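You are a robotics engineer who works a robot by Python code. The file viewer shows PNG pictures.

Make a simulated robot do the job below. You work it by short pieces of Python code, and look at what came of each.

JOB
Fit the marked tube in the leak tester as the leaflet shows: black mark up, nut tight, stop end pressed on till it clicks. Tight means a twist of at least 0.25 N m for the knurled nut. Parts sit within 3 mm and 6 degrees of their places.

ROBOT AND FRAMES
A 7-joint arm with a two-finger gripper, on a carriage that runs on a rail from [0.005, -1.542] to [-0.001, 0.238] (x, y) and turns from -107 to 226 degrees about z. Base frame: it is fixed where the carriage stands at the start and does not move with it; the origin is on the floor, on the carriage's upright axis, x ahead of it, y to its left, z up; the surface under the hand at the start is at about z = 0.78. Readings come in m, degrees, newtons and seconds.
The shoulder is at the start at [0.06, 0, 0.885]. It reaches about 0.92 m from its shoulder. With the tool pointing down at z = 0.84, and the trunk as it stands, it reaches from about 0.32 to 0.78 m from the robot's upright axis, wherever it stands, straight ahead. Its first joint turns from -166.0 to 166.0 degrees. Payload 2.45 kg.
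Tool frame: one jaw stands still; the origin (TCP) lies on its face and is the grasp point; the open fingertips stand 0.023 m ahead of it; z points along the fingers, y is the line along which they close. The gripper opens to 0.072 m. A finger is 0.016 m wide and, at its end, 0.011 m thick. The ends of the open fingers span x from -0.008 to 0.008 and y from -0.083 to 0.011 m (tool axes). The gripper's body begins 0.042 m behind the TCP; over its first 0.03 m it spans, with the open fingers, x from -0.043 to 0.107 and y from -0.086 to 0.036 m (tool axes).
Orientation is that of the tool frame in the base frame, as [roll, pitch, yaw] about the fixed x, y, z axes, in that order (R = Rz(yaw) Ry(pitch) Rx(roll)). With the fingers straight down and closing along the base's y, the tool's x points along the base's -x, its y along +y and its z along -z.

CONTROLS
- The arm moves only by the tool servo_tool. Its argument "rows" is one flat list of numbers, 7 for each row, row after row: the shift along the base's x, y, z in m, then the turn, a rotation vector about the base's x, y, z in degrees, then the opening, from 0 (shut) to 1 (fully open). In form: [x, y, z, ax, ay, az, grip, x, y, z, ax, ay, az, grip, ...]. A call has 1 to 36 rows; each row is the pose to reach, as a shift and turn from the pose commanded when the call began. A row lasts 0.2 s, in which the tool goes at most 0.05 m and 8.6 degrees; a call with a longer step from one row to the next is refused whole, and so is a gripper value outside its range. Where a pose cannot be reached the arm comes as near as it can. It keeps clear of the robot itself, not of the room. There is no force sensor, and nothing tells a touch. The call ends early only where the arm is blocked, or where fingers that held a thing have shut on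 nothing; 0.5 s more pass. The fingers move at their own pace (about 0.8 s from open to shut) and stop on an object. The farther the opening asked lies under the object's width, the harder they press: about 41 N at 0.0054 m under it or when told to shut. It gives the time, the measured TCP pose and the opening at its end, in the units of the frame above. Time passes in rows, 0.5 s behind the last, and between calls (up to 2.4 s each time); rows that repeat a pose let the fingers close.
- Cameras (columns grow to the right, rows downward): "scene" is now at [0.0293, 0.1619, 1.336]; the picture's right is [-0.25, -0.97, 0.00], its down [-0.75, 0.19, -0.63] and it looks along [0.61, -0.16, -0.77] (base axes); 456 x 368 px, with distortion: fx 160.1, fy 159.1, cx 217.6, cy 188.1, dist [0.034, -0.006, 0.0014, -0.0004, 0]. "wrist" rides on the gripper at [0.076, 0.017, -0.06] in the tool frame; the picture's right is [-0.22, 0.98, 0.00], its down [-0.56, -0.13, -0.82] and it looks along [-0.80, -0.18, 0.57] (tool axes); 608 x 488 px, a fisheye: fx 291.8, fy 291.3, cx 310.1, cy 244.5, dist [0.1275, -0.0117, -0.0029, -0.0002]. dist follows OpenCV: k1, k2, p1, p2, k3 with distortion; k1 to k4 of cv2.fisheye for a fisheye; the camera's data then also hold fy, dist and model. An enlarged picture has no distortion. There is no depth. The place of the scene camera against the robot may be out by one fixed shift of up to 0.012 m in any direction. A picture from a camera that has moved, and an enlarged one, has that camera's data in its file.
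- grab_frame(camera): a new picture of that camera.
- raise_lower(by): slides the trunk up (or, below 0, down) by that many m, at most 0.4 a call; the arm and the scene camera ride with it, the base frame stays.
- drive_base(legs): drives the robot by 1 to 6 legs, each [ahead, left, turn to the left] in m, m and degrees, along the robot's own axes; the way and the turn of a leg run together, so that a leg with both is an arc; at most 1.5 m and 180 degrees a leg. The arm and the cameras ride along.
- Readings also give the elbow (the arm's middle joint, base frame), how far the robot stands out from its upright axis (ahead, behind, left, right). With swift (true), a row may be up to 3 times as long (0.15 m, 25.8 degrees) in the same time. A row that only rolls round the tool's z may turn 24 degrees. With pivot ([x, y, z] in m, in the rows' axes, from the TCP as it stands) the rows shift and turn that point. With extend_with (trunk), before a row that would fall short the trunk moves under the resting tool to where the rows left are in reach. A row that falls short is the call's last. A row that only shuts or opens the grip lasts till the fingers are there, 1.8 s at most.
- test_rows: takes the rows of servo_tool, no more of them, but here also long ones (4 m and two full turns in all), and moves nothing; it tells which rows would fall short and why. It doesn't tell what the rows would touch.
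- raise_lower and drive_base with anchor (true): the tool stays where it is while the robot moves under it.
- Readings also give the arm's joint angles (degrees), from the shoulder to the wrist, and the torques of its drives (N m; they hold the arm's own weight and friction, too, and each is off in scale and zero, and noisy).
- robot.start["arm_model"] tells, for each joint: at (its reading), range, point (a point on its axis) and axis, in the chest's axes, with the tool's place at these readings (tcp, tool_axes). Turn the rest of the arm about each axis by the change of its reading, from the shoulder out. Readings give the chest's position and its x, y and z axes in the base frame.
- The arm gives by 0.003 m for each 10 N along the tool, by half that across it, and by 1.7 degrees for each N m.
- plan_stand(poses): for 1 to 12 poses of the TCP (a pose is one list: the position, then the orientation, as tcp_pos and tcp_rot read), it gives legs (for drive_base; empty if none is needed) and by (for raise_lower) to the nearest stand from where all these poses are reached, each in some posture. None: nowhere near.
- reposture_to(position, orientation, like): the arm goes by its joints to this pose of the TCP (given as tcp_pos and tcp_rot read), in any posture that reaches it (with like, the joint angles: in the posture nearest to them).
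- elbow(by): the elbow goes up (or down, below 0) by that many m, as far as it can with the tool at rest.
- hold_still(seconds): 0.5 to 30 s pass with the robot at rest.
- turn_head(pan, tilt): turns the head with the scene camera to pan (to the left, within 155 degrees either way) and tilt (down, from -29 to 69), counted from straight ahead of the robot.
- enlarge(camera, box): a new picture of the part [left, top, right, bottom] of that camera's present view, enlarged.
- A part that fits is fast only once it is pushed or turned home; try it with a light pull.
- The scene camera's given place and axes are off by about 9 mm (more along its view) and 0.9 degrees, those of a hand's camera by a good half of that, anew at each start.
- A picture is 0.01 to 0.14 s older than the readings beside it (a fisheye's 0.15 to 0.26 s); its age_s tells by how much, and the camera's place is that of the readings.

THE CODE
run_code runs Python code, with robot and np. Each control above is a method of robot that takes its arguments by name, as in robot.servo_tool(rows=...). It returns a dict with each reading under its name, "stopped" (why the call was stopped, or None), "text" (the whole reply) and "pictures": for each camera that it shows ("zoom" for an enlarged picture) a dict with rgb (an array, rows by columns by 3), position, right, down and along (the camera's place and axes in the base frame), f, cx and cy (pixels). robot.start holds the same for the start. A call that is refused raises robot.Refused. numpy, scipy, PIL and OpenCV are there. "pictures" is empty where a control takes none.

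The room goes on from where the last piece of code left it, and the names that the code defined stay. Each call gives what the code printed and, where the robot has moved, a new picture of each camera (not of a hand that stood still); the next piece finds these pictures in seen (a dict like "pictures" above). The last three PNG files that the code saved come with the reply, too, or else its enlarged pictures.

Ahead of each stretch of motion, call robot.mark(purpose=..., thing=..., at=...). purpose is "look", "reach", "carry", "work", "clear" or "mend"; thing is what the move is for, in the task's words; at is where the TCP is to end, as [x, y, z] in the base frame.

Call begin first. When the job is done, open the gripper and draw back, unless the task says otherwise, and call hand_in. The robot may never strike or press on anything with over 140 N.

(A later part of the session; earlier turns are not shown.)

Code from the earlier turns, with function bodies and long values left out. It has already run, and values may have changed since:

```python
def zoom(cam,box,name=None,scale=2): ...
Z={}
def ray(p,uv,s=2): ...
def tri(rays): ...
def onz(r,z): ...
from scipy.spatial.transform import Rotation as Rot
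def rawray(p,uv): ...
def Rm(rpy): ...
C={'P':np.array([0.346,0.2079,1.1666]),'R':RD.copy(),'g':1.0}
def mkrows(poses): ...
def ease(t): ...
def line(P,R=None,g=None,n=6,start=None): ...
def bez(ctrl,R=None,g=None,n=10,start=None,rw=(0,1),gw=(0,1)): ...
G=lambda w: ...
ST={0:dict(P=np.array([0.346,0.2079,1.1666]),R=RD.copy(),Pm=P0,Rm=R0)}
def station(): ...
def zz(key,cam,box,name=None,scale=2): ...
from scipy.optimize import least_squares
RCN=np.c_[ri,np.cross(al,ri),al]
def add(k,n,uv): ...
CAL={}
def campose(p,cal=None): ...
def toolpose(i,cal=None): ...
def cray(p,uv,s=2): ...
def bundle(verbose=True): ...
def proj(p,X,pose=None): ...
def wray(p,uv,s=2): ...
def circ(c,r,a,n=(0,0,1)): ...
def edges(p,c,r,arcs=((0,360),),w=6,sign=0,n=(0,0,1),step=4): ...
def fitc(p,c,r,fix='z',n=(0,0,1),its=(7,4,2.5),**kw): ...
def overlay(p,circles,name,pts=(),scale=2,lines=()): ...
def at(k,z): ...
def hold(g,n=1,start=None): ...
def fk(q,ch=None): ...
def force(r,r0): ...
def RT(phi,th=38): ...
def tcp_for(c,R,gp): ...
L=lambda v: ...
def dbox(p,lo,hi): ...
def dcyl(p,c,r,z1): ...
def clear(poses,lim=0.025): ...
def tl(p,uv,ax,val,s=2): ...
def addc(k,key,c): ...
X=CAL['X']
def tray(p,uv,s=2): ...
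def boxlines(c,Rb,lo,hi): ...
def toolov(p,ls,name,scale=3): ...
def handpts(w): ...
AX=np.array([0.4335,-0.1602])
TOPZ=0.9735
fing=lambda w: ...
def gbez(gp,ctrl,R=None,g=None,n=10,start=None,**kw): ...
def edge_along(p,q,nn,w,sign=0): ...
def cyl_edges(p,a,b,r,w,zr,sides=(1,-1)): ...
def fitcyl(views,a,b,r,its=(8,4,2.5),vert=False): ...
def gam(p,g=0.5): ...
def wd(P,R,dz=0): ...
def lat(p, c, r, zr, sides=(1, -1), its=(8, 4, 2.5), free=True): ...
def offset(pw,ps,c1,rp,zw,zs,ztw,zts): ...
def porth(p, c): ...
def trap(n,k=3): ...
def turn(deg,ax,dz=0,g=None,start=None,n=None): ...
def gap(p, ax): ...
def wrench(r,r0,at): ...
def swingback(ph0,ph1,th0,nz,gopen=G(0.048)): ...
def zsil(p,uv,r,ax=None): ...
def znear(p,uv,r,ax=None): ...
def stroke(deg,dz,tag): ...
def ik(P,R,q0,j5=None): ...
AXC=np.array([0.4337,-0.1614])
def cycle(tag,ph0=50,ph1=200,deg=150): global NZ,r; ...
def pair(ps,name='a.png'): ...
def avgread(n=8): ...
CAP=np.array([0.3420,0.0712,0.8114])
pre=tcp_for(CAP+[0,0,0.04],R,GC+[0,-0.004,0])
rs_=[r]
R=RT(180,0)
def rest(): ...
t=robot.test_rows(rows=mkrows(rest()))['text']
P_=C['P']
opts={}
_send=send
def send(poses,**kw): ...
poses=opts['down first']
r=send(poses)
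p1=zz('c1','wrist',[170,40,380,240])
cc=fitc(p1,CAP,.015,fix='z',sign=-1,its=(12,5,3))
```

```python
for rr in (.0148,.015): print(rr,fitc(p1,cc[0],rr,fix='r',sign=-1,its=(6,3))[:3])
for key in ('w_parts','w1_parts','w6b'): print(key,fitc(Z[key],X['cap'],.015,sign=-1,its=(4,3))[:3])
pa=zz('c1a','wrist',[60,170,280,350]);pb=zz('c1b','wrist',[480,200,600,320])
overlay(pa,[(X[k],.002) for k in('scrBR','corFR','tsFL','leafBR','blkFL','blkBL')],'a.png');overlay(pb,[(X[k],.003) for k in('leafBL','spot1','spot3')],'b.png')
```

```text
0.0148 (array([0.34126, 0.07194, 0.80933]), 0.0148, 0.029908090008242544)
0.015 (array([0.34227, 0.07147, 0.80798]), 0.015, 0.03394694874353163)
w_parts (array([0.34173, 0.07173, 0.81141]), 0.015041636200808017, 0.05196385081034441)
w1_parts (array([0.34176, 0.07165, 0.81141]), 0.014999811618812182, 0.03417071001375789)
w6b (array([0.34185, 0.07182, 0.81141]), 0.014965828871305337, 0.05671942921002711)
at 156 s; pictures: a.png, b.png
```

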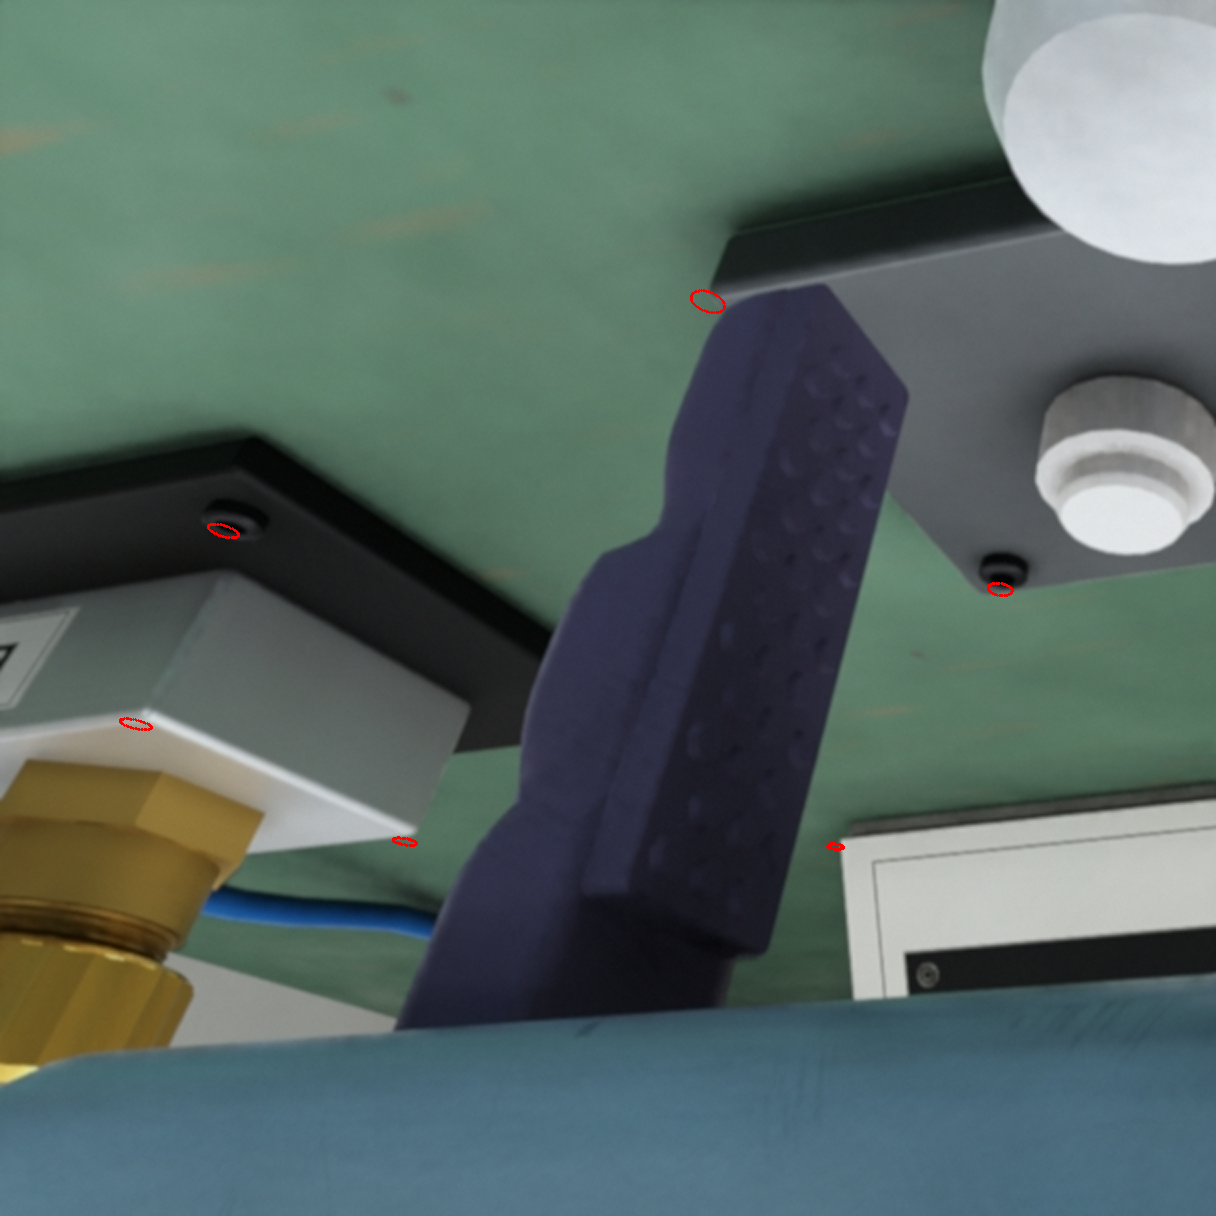

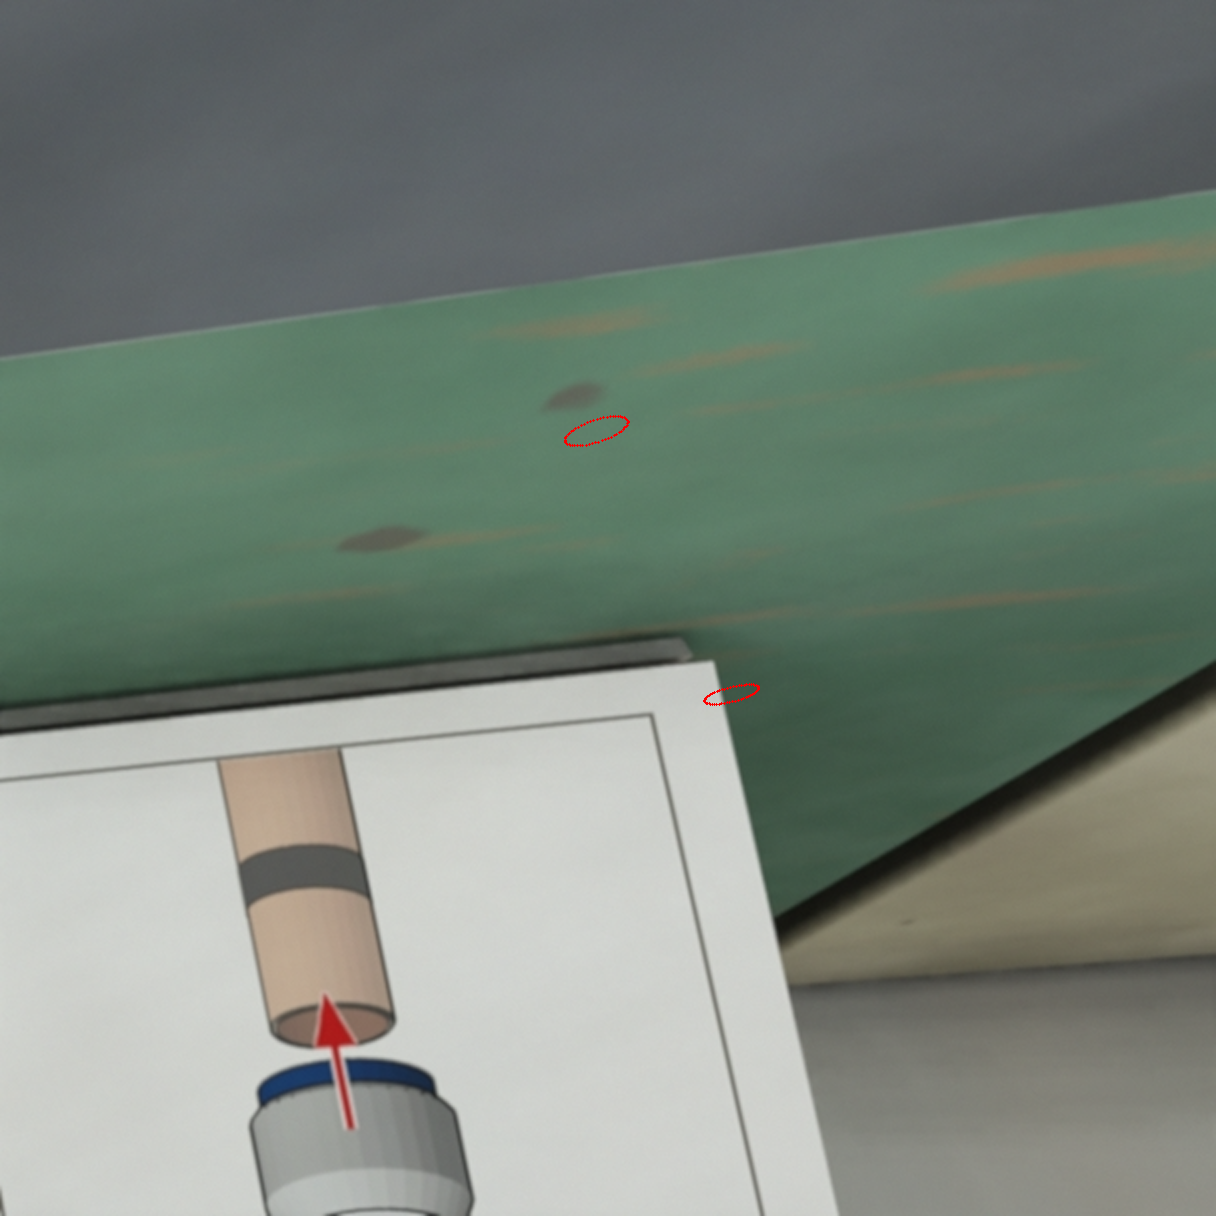

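```python
c15=fitc(Z['c1'],cc[0],.015,fix='r',sign=-1,its=(6,3))[0]
pts=[('c1',(proj(Z['c1'],c15)[0]+.5)*2-.5,'cap'),('c1a',(1003,580),'scrBR'),('c1a',(232,525),'tsFL'),('c1a',(145,713),'blkFL'),('c1a',(412,832),'blkBL'),('c1a',(839,838),'leafBR'),('c1a',(397,96),'spot2'),('c1b',(575,396),'spot3'),('c1b',(713,660),'leafBL')]
def pnp(pts):
    def res(x):
        R_=Rot.from_rotvec(x[3:]).as_matrix()@C['R'];P_=C['P']+x[:3];Rc=R_@CAL['RC'];Tc=P_+R_@CAL['TC'];out=[]
        for n,uv,k in pts:
            v=Rc.T@(X[k]-Tc);out.append((v/np.linalg.norm(v)-cray(Z[n],uv))*1000)
        return np.concatenate(out)
    s=least_squares(res,np.zeros(6),x_scale=0.001,loss='soft_l1');print(1000*s.x[:3],np.degrees(s.x[3:]),np.abs(s.fun).max());return s.x
x=pnp(pts)
C['P']=C['P']+x[:3];C['R']=Rot.from_rotvec(x[3:]).as_matrix()@C['R']
R=RT(180,0);CAP=X['cap'].copy();GC=np.array([0,-0.018,0.0])
gr=tcp_for(CAP,R,GC)
poses=bez([gr+[0,0.004,0.015],gr+[0,0.003,0],gr],R=R,g=G(0.044),n=6)
clear(poses);t=robot.test_rows(rows=mkrows(poses))['text'];print(t)
if t.startswith('every') and np.abs(x[:3]).max()<0.005:
    robot.mark(purpose='reach',thing='stop end',at=L(gr))
    r=send(poses+hold(G(0.044),1,poses[-1])+hold(0,1,poses[-1]));station()
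    p1=zz('c2','wrist',[185,120,365,300])
    cc=fitc(p1,CAP,.015,fix='r',sign=-1,its=(12,5,3),arcs=((130,400),));print(cc[:3],R.T@(cc[0]-C['P']))
    overlay(p1,[cc[:2]],'a.png',pts=cc[3])
```

```text
[-0.27312 -0.07393  3.41992] [ 0.39836 -0.08404 -0.14927] 3.311045919885576
{('fix', 'cap'): (0.0, 5), ('mov', 'cap'): (0.0052, 3), ('fix', 'plate'): (0.0132, 5), ('mov', 'plate'): (0.0132, 5), ('fix', 'table'): (0.0079, 5), ('mov', 'table'): (0.0079, 5)}
every row is in reach
t 158.3 stopped None cmd [0.34182 0.08982 0.81141] err mm [-3.4  1.5 -3.1] rot err [-0.1 -0.   0.3] grip 0.0341
  q [71.5, -5.9, 85.6, 135.1, -6.0, 53.2, -6.0] tau [0.76, 1.2, -1.19, -6.01, -0.04, -0.1, -0.07] chest [0.0002, 0.0002, 0.786]
(array([0.34265, 0.07118, 0.81056]), 0.015, 0.1204955105860734) [-0.00083 -0.01864  0.00085]
at 158 s; pictures: scene, wrist, a.png
```

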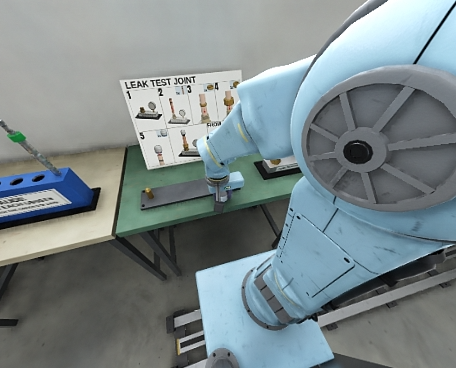

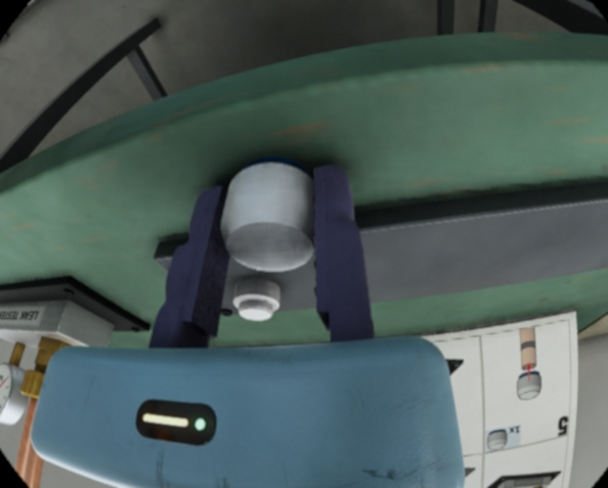

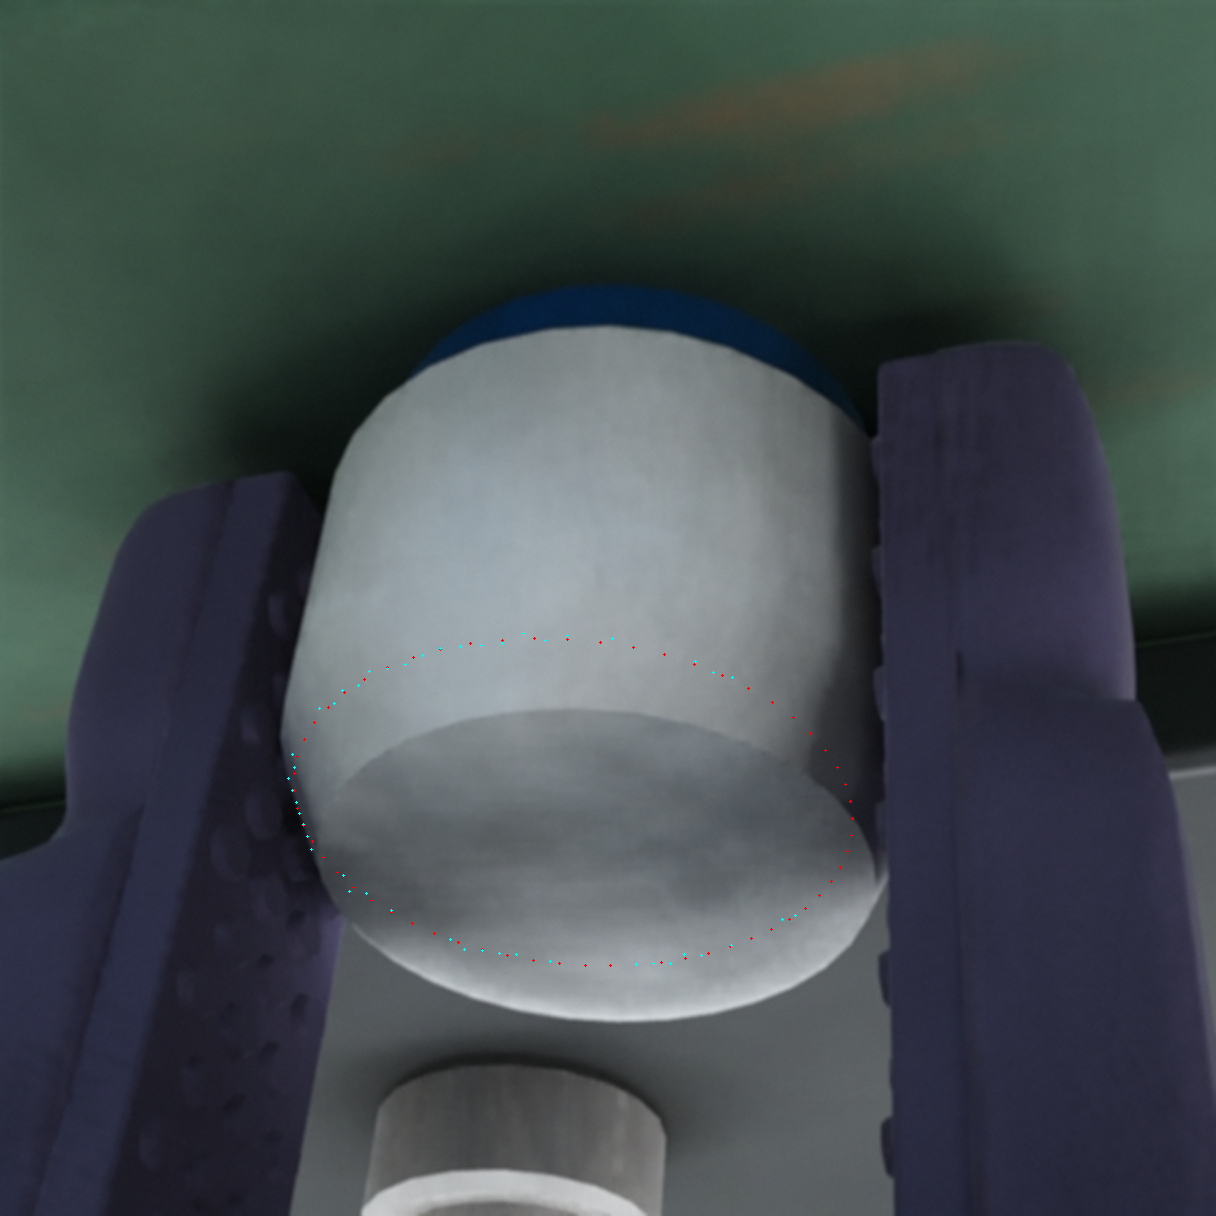

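```python
def fitpts(p,uvs,c,r):
    o,d=wray(p,np.array(uvs,float))
    def res(x): Xp=o+d*((x[2]-o[2])/d[:,2])[:,None];return 1000*(np.linalg.norm(Xp-x,axis=1)-r)
    return least_squares(res,c,x_scale=0.001).x
c_=fitpts(p1,[(575,708),(720,735),(840,810),(876,885),(800,983),(630,1021),(450,988),(345,918),(400,745)],CAP,.015)
cc=fitc(p1,c_,.015,fix='r',its=(3,2));GC=C['R'].T@(cc[0]-C['P']);print(c_,cc[:3],GC)
C['w']=0.0341
R=RT(205,0);c0=cc[0];c1=np.array([0.4340+0.002,-0.1608,TOPZ+0.031+0.014])
poses=gbez(GC,[c0+[0.01,0,0.06],c0+[0.07,-0.07,0.17],c1+[-0.005,0.03,0.07],c1],R=R,n=16,rw=(0.15,0.9))
clear(poses);t=robot.test_rows(rows=mkrows(poses))['text'];print(t)
cs=np.array([P+Rr@GC for P,Rr,g in poses]);d=np.hypot(np.maximum(np.linalg.norm(cs[:,:2]-AX,axis=1)-0.03,0),np.maximum(cs[:,2]-0.031-TOPZ,0));print(np.round(d,3));print(np.round(cs[:6],3))
if t.startswith('every') and d.min()>0.012 and np.linalg.norm(GC-[0,-.0175,0])<0.006:
    robot.mark(purpose='carry',thing='stop end',at=L(poses[-1][0]))
    r=send(poses);station();print(r['elbow'])
```

```text
[0.34495 0.07191 0.8133 ] (array([0.34459, 0.07204, 0.81353]), 0.015, 0.02838290018182532) [-0.00277 -0.01779 -0.00211]
{('fix', 'table'): (0.012, 0), ('fix', 'plate'): (0.0124, 0), ('fix', 'cap'): (0.0, 0), ('mov', 'table'): (0.012, 0), ('mov', 'plate'): (0.0124, 0), ('mov', 'cap'): (0.0, 0), ('fix', 'tube'): (0.0206, 15), ('mov', 'tube'): (0.0211, 15)}
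every row is in reach
[0.218 0.216 0.21  0.2   0.186 0.167 0.146 0.122 0.097 0.071 0.049 0.037
 0.034 0.027 0.018 0.014]
[[0.345 0.072 0.818]
 [0.348 0.071 0.829]
 [0.353 0.066 0.846]
 [0.36  0.058 0.867]
 [0.369 0.046 0.891]
 [0.378 0.029 0.916]]
t 161.9 stopped None cmd [ 0.42597 -0.14585  1.01639] err mm [-5. -0. -3.] rot err [-0.08  0.18 -0.2 ] grip 0.0341
  q [58.9, 4.6, 40.2, 91.9, -34.8, 102.0, -75.0] tau [0.51, -6.12, 0.78, -7.67, -0.02, -0.32, -0.04] chest [0.0002, 0.0002, 0.786]
[0.1145, -0.0405, 1.185]
at 162 s; pictures: scene, wrist
```

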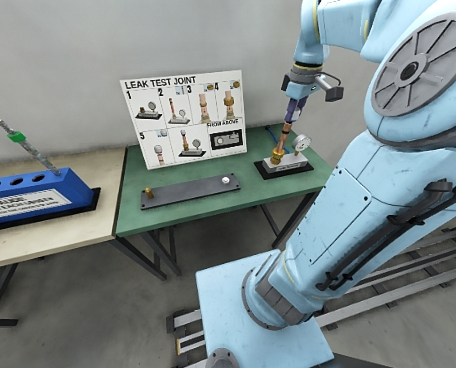

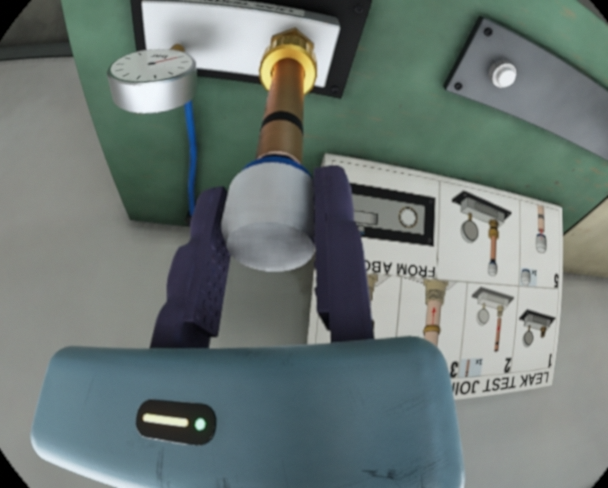

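```python
C['P']=C['P']+[-0.0035,0.0,-0.0025];station()
c1=C['P']+C['R']@GC;z=c1[2];print(c1)
p1=zz('c3','wrist',[195,90,360,285]);p3=zz('c3s','scene',[266,88,316,136]);p2=zz('c3t','wrist',[230,60,340,190])
cc=fitc(p1,c1,.015,fix='r',its=(4,2));print('cap top',cc[:3])
a,b,e,_=fitcyl([(p2,(0.90,0.968))],[*AXC,0.87],[*AXC,TOPZ],0.01097,its=(14,5,2.5),vert=True);print('tube by wrist',a,b,e)
o=offset(p1,p3,c1,.0177,(z-.022,z-.009),(z-.022,z-.009),(0.935,0.968),(0.93,0.968))
cs=[(np.r_[b[:2],TOPZ],.011),(c1,.015),(c1-[0,0,.0245],.0177),(c1-[0,0,.031],.015)]
overlay(p1,cs,'a.png');overlay(p3,cs,'b.png',scale=3)
```

```text
[ 0.4325 -0.1608  1.016 ]
cap top (array([ 0.43234, -0.16059,  1.01606]), 0.015, 0.028516715534809486)
tube by wrist [ 0.43617 -0.16032  0.87   ] [ 0.43617 -0.16032  0.9735 ] [(-0.017, 0.274)]
tube [ 0.43381 -0.16048] part [ 0.4322  -0.16202] radii [10.59 10.93 16.7  17.39] move mm [1.61 1.53]
at 162 s; pictures: a.png, b.png
```

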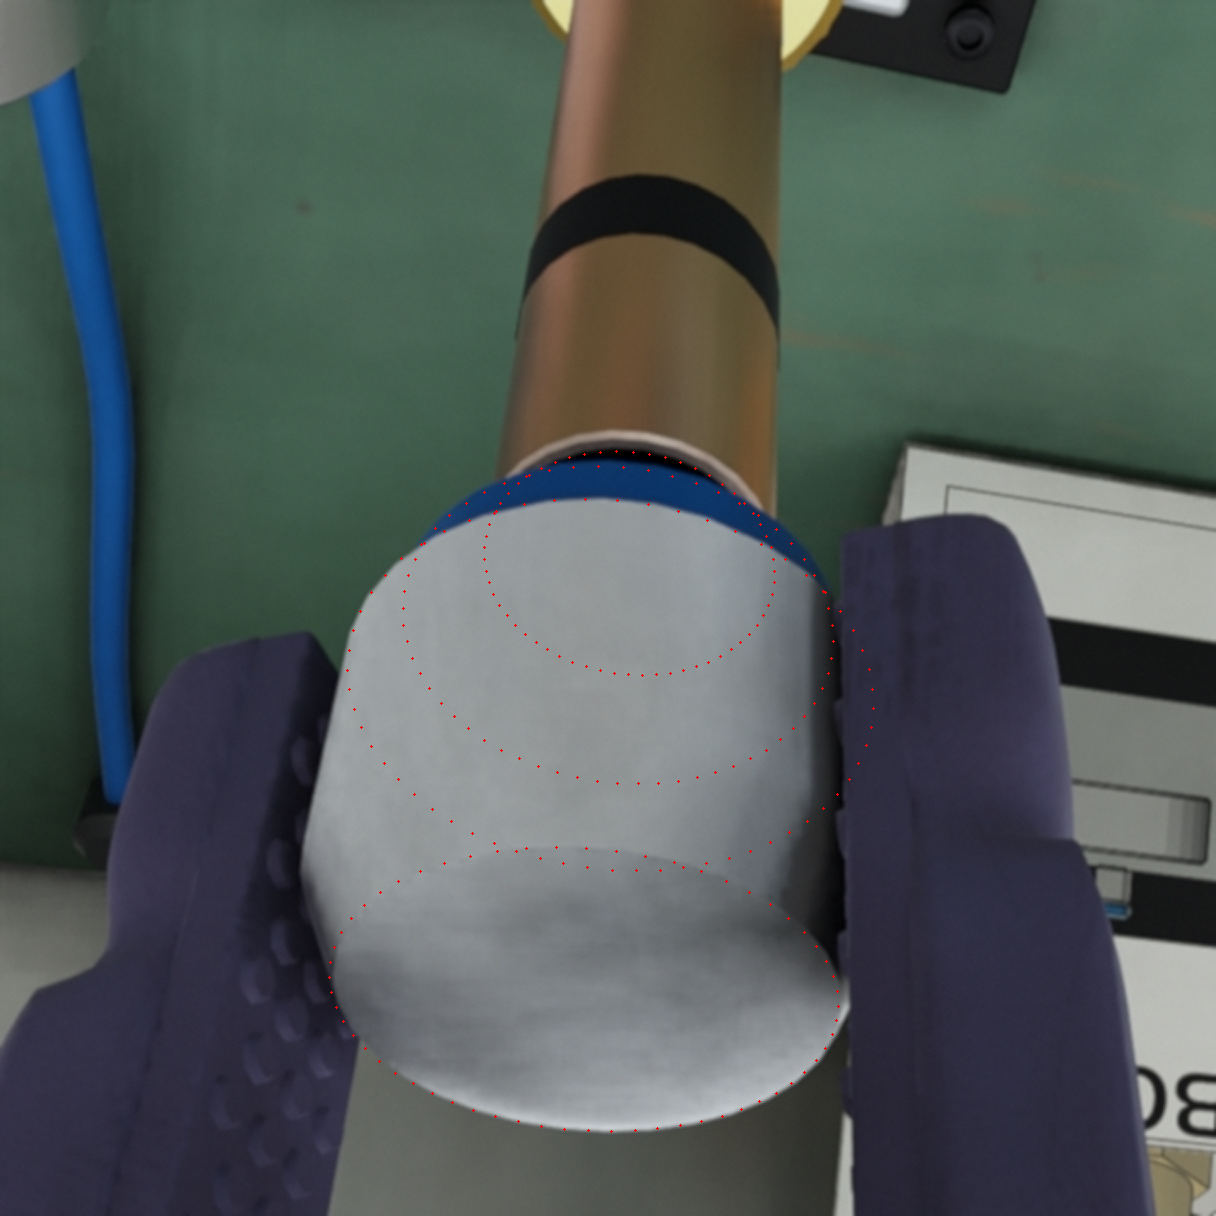

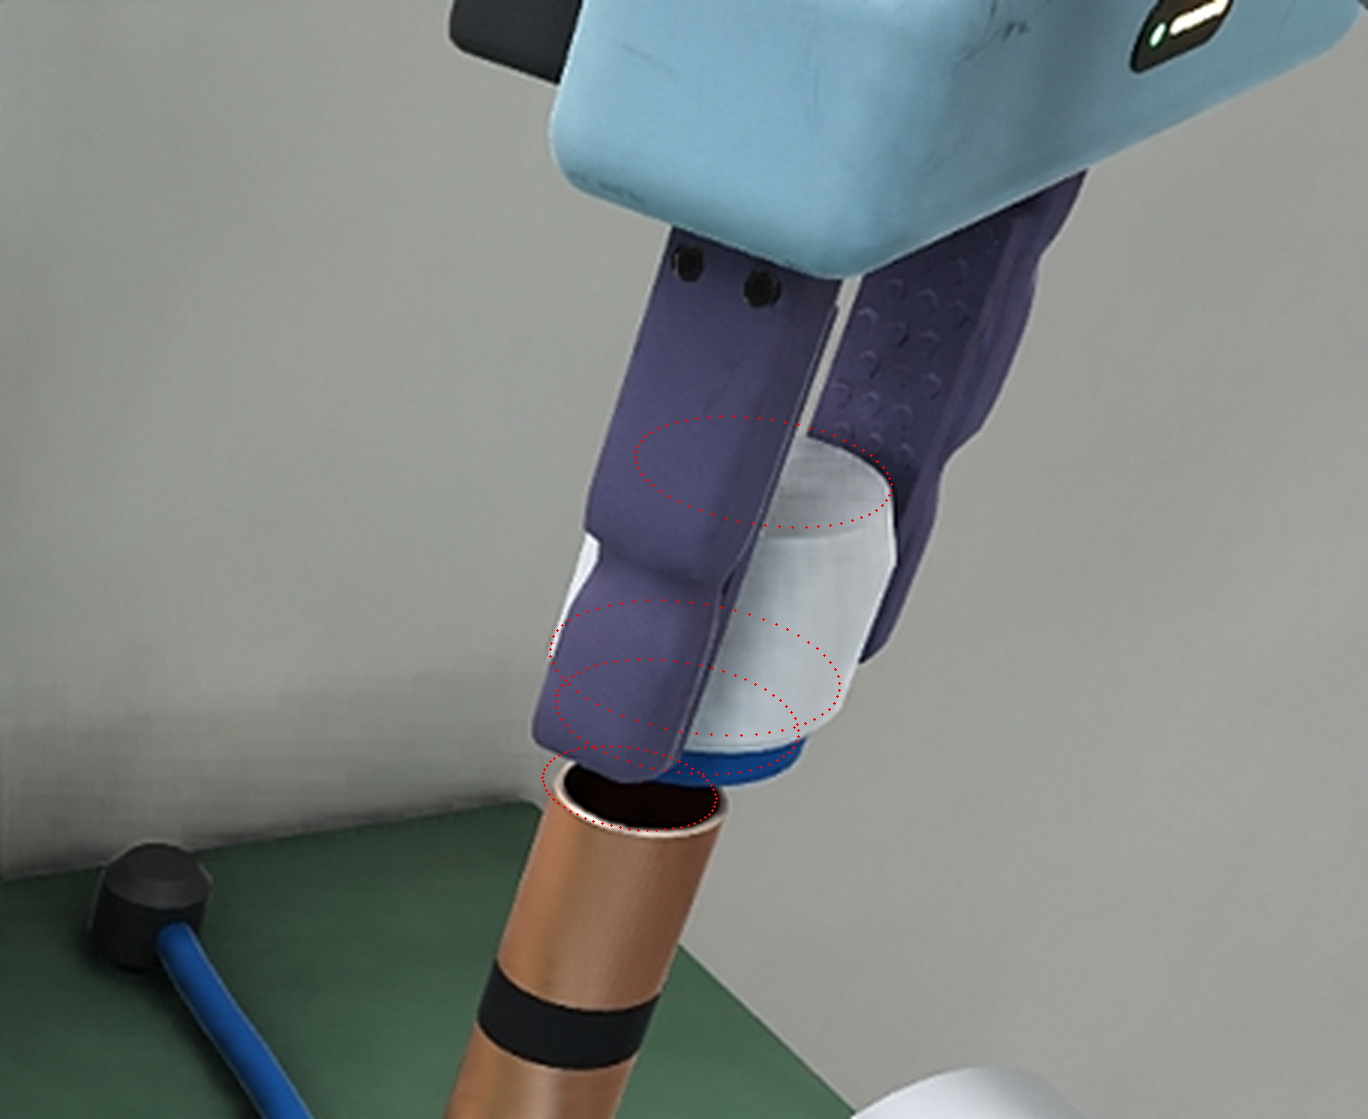

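```python
def capoff(tag):
    c1=C['P']+C['R']@GC;z=c1[2]
    p1=zz(tag,'wrist',[195,90,360,285]);p3=zz(tag+'s','scene',[270,96,312,136])
    cc=fitc(p1,c1,.015,fix='r',its=(4,2))[0]
    a=lat(p1,c1,.0107,(0.95,0.966));b=lat(p3,c1,.011,(0.95,0.968));d=lat(p3,c1,.0175,(z-.022,z-.010))
    o=np.linalg.solve([a[0],b[0]],[a[1]-a[0]@cc[:2],b[1]-b[0]@np.linalg.solve([a[0],d[0]],[a[0]@cc[:2],d[1]])])
    print('move mm',1000*o,'radii',a[2],b[2],d[2],'in hand',C['R'].T@(cc-C['P']))
    overlay(p1,[],'a.png');overlay(p3,[],'b.png',scale=3)
    return o
o=capoff('c3')
if np.linalg.norm(o)<0.004:
    tgt=C['P']+[*o,-0.008]
    robot.mark(purpose='carry',thing='stop end',at=L(tgt))
    r=send(bez([tgt+[0,0,0.005],tgt],n=4));station();r0=r
    o=capoff('c4')
```

```text
move mm [3.47484 0.16766] radii 0.01054407396838743 0.010964820556065652 0.01729180159068258 in hand [-0.00272 -0.01753 -0.00217]
t 163.0 stopped None cmd [ 0.42595 -0.14568  1.00589] err mm [ 0.2  1.4 -0.8] rot err [-0.08  0.18 -0.2 ] grip 0.0341
  q [58.1, 5.4, 40.4, 92.8, -34.4, 100.2, -73.1] tau [1.26, -6.92, 0.59, -7.79, -0.02, -0.3, -0.07] chest [0.0002, 0.0002, 0.786]
move mm [-1.68336 -1.71872] radii 0.011373725684143299 0.011012265802876847 0.017419313129425133 in hand [-0.00272 -0.01753 -0.00217]
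at 163 s; pictures: scene, wrist, a.png, b.png
```

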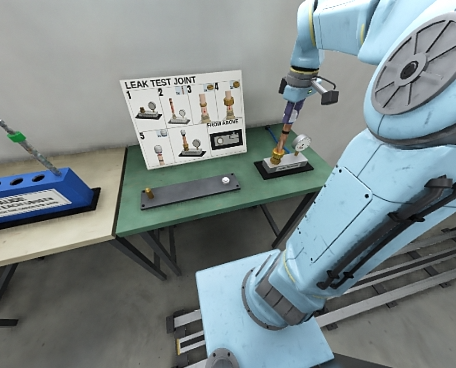

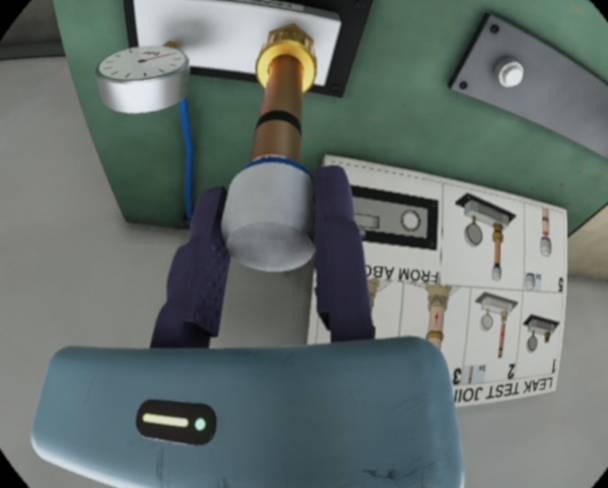

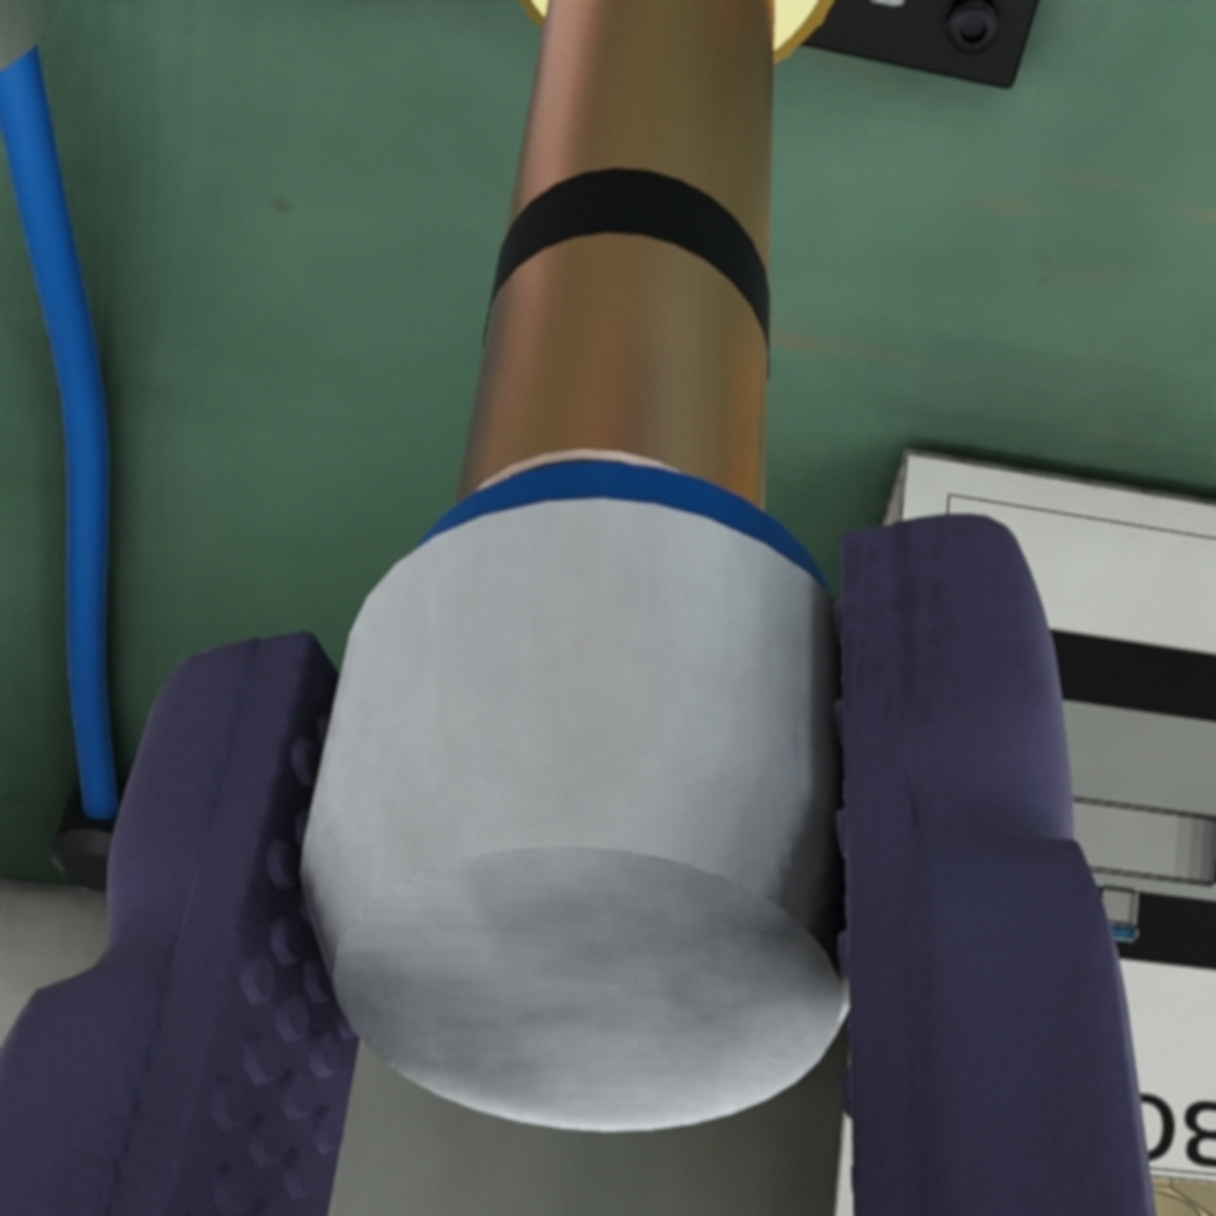

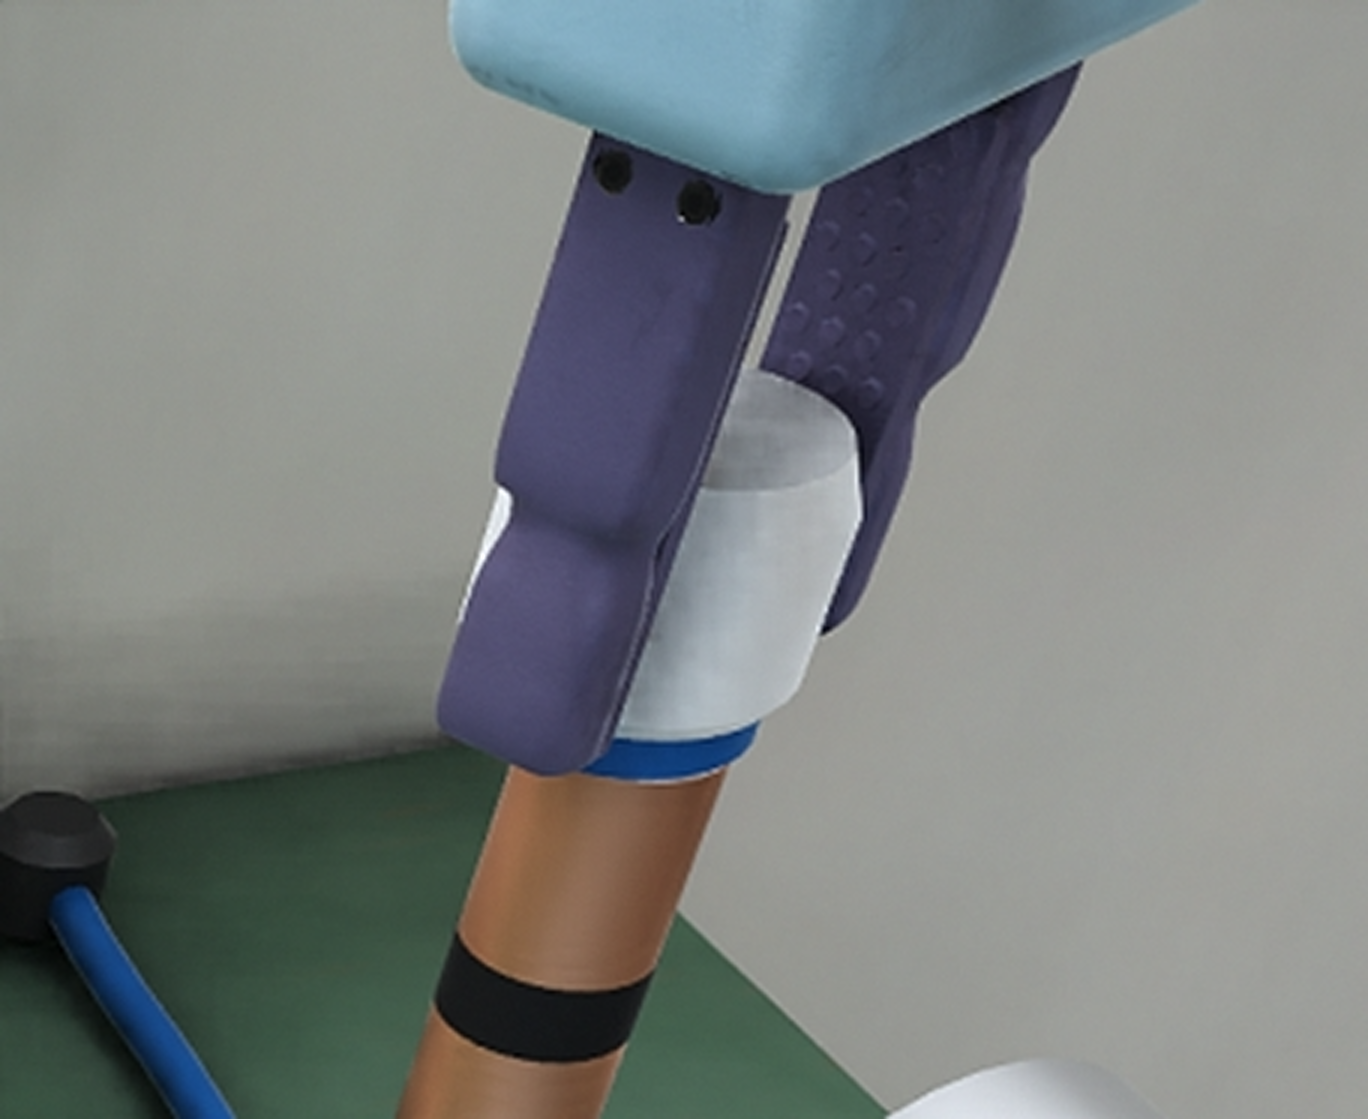

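```python
o=capoff('c4')
c1=C['P']+C['R']@GC
for key in('c3','c4'):
    p=Z[key];s=ST[p['st']];c_=s['P']+s['R']@GC
    a,b,e,Es=fitcyl([(p,(0.953,0.968))],[*c_[:2],0.87],[*c_[:2],TOPZ],0.01097,its=(14,5,2.5),vert=True);print(key,1000*(b[:2]-c_[:2]),e)
    a,b2,e,Es=fitcyl([(p,(0.90,0.935))],a,b,0.01097,its=(8,5,2.5),vert=True);print(key,1000*(b2[:2]-c_[:2]),e)
    print('rim z',znear(p,(622,431) if key=='c3' else (590,450),.011,b[:2])+0.0005,'cap bottom',c_[2]-.031,'band',znear(p,(640,233) if key=='c3' else (620,232),.011,b[:2]))
```

```text
move mm [-1.60585 -1.71021] radii 0.011365150144060468 0.011016040627924713 0.017364809635029003 in hand [-0.00271 -0.01754 -0.00217]
c3 [3.13631 0.41927] [(0.013, 0.106)]
c3 [6.24401 0.8594 ] [(0.006, 0.274)]
rim z 0.972467026326969 cap bottom 0.985 band 0.9470060530916432
c4 [-2.74619 -1.51926] [(0.006, 0.199)]
c4 [-0.34191 -1.15658] [(0.006, 0.203)]
rim z 0.9746042781028774 cap bottom 0.977 band 0.9491043450973875
at 163 s; pictures: a.png, b.png
```

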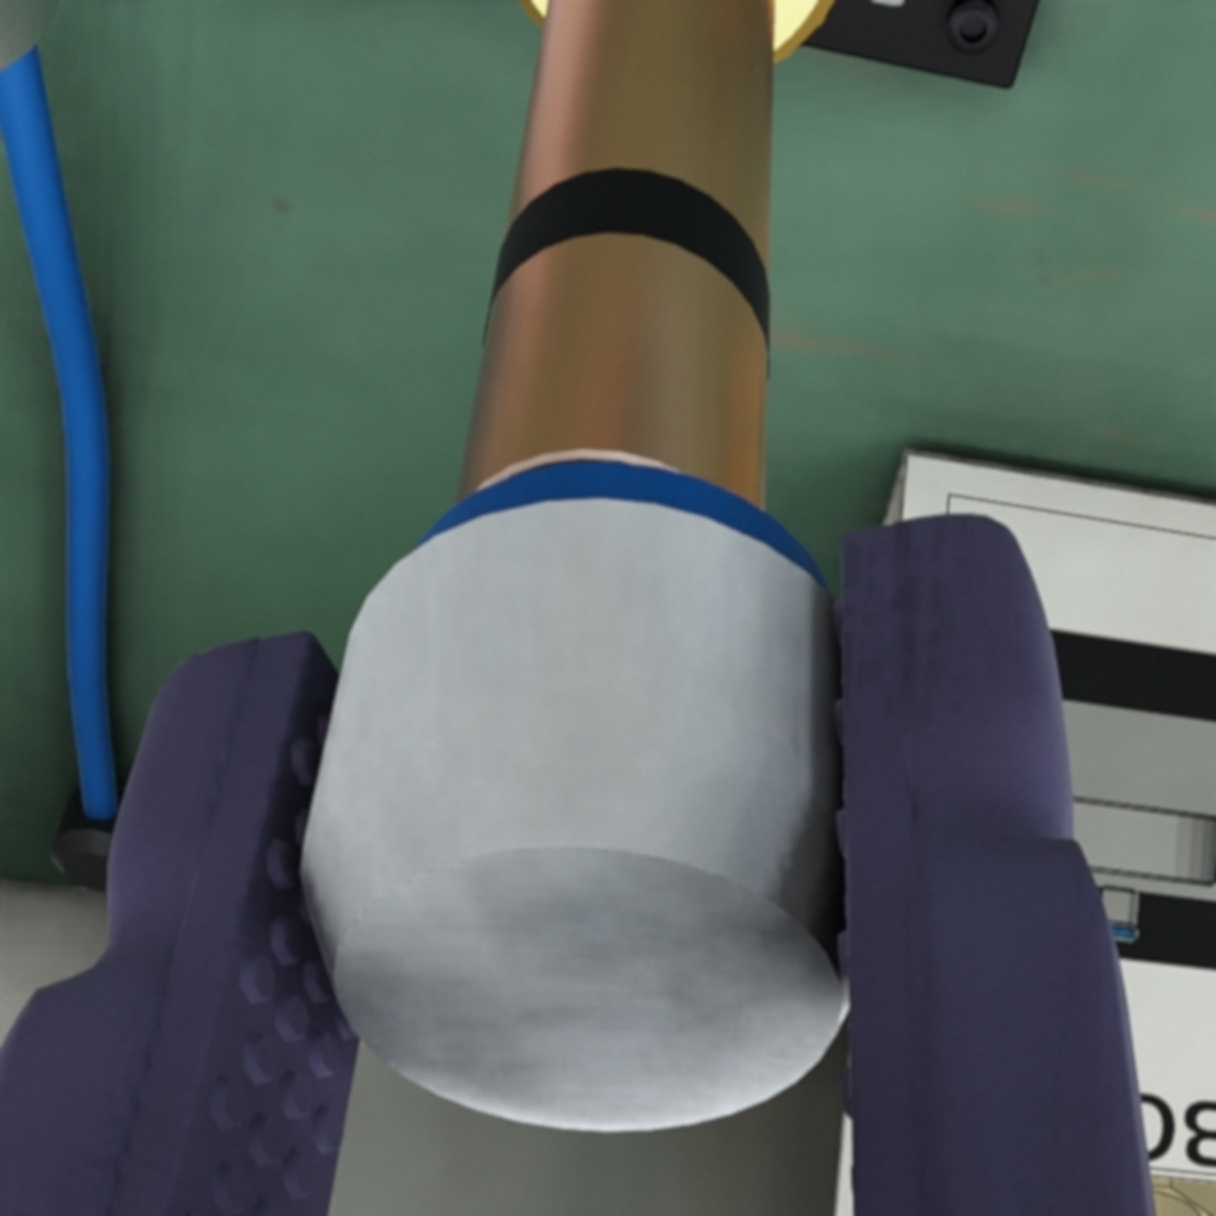

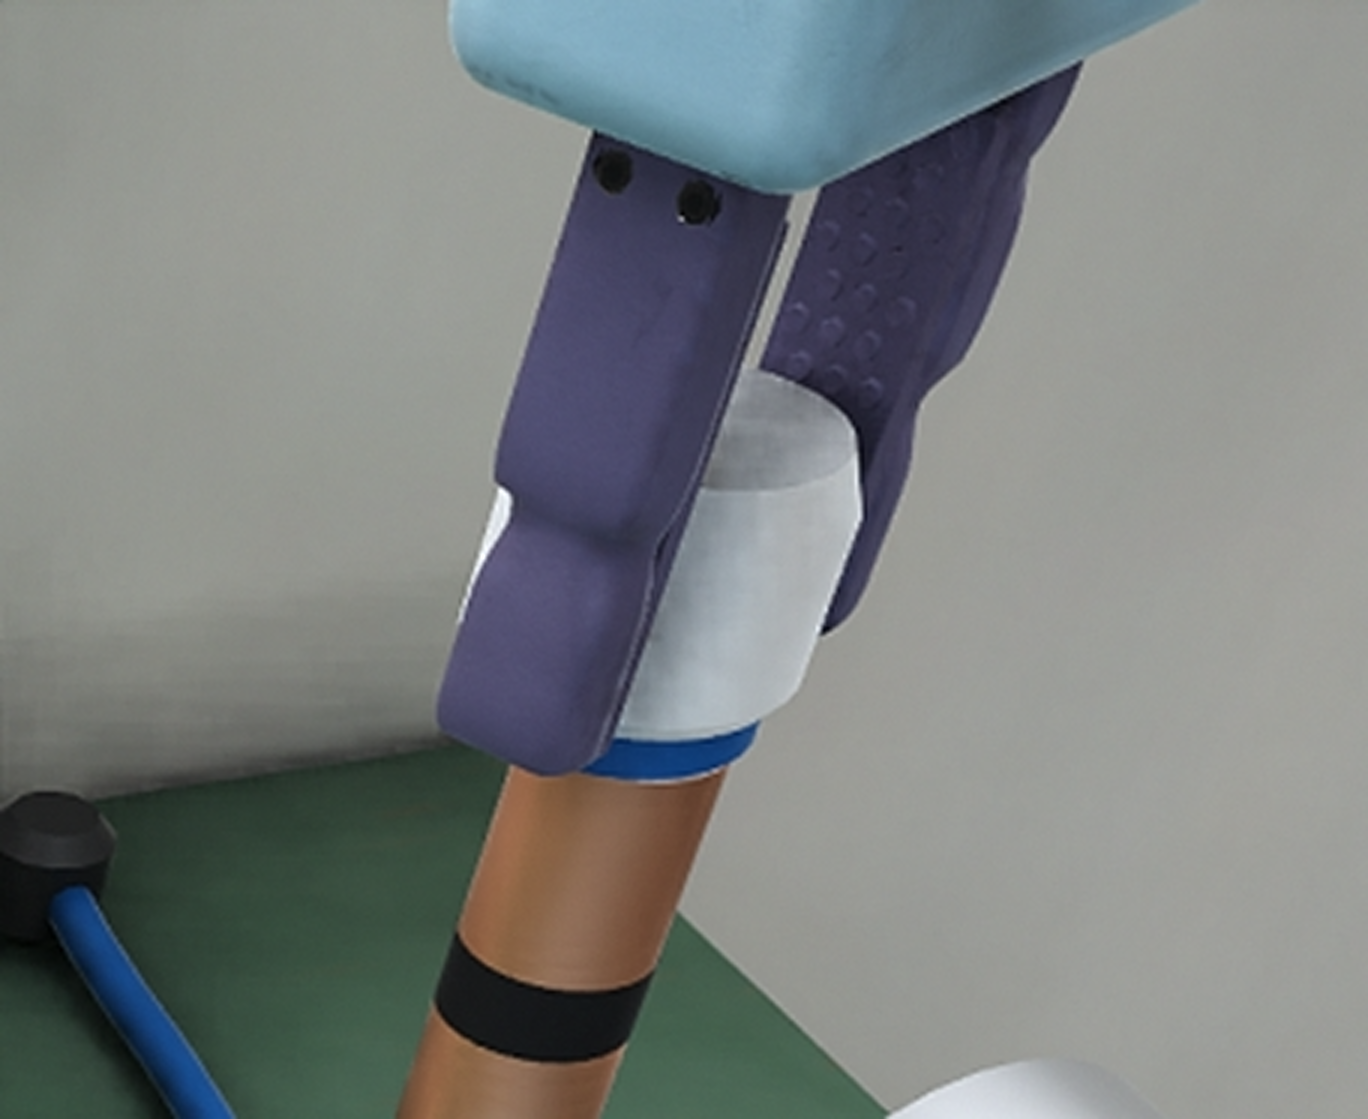

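```python
p2=zz('c4t','wrist',[235,20,335,170]);p4=zz('c4u','scene',[255,115,315,170])
a,b,e,Es=fitcyl([(p2,(0.872,0.968)),(p4,(0.875,0.968))],[*(c1[:2]-.0015),0.87],[*(c1[:2]-.0015),TOPZ],0.01097,its=(8,4,2.5));print(a,b,e,'top-cap',1000*(b[:2]-c1[:2]),'lean deg',np.degrees((b-a)[:2]/0.1035))
a2,b2,e,_=fitcyl([(p2,(0.872,0.968))],a,b,0.01097,its=(4,2.5));print(a2,b2,e)
nt=fitc(p2,[*a[:2],0.869],.0183,fix='r',sign=-1,its=(10,4),arcs=((70,290),));print('nut top',nt[:3])
overlay(p2,[nt[:2]],'a.png',pts=Es[0]);overlay(p4,[],'b.png',pts=Es[1],scale=3)
```

```text
[ 0.43549 -0.16203  0.87   ] [ 0.43526 -0.16177  0.9735 ] [(0.105, 0.279), (-0.059, 0.244)] top-cap [-0.71709 -1.13633] lean deg [-0.12957  0.1425 ]
[ 0.43464 -0.16204  0.87   ] [ 0.43289 -0.16217  0.9735 ] [(0.023, 0.281)]
nut top (array([ 0.43248, -0.16269,  0.87149]), 0.0183, 0.01171993971437954)
at 163 s; pictures: a.png, b.png
```

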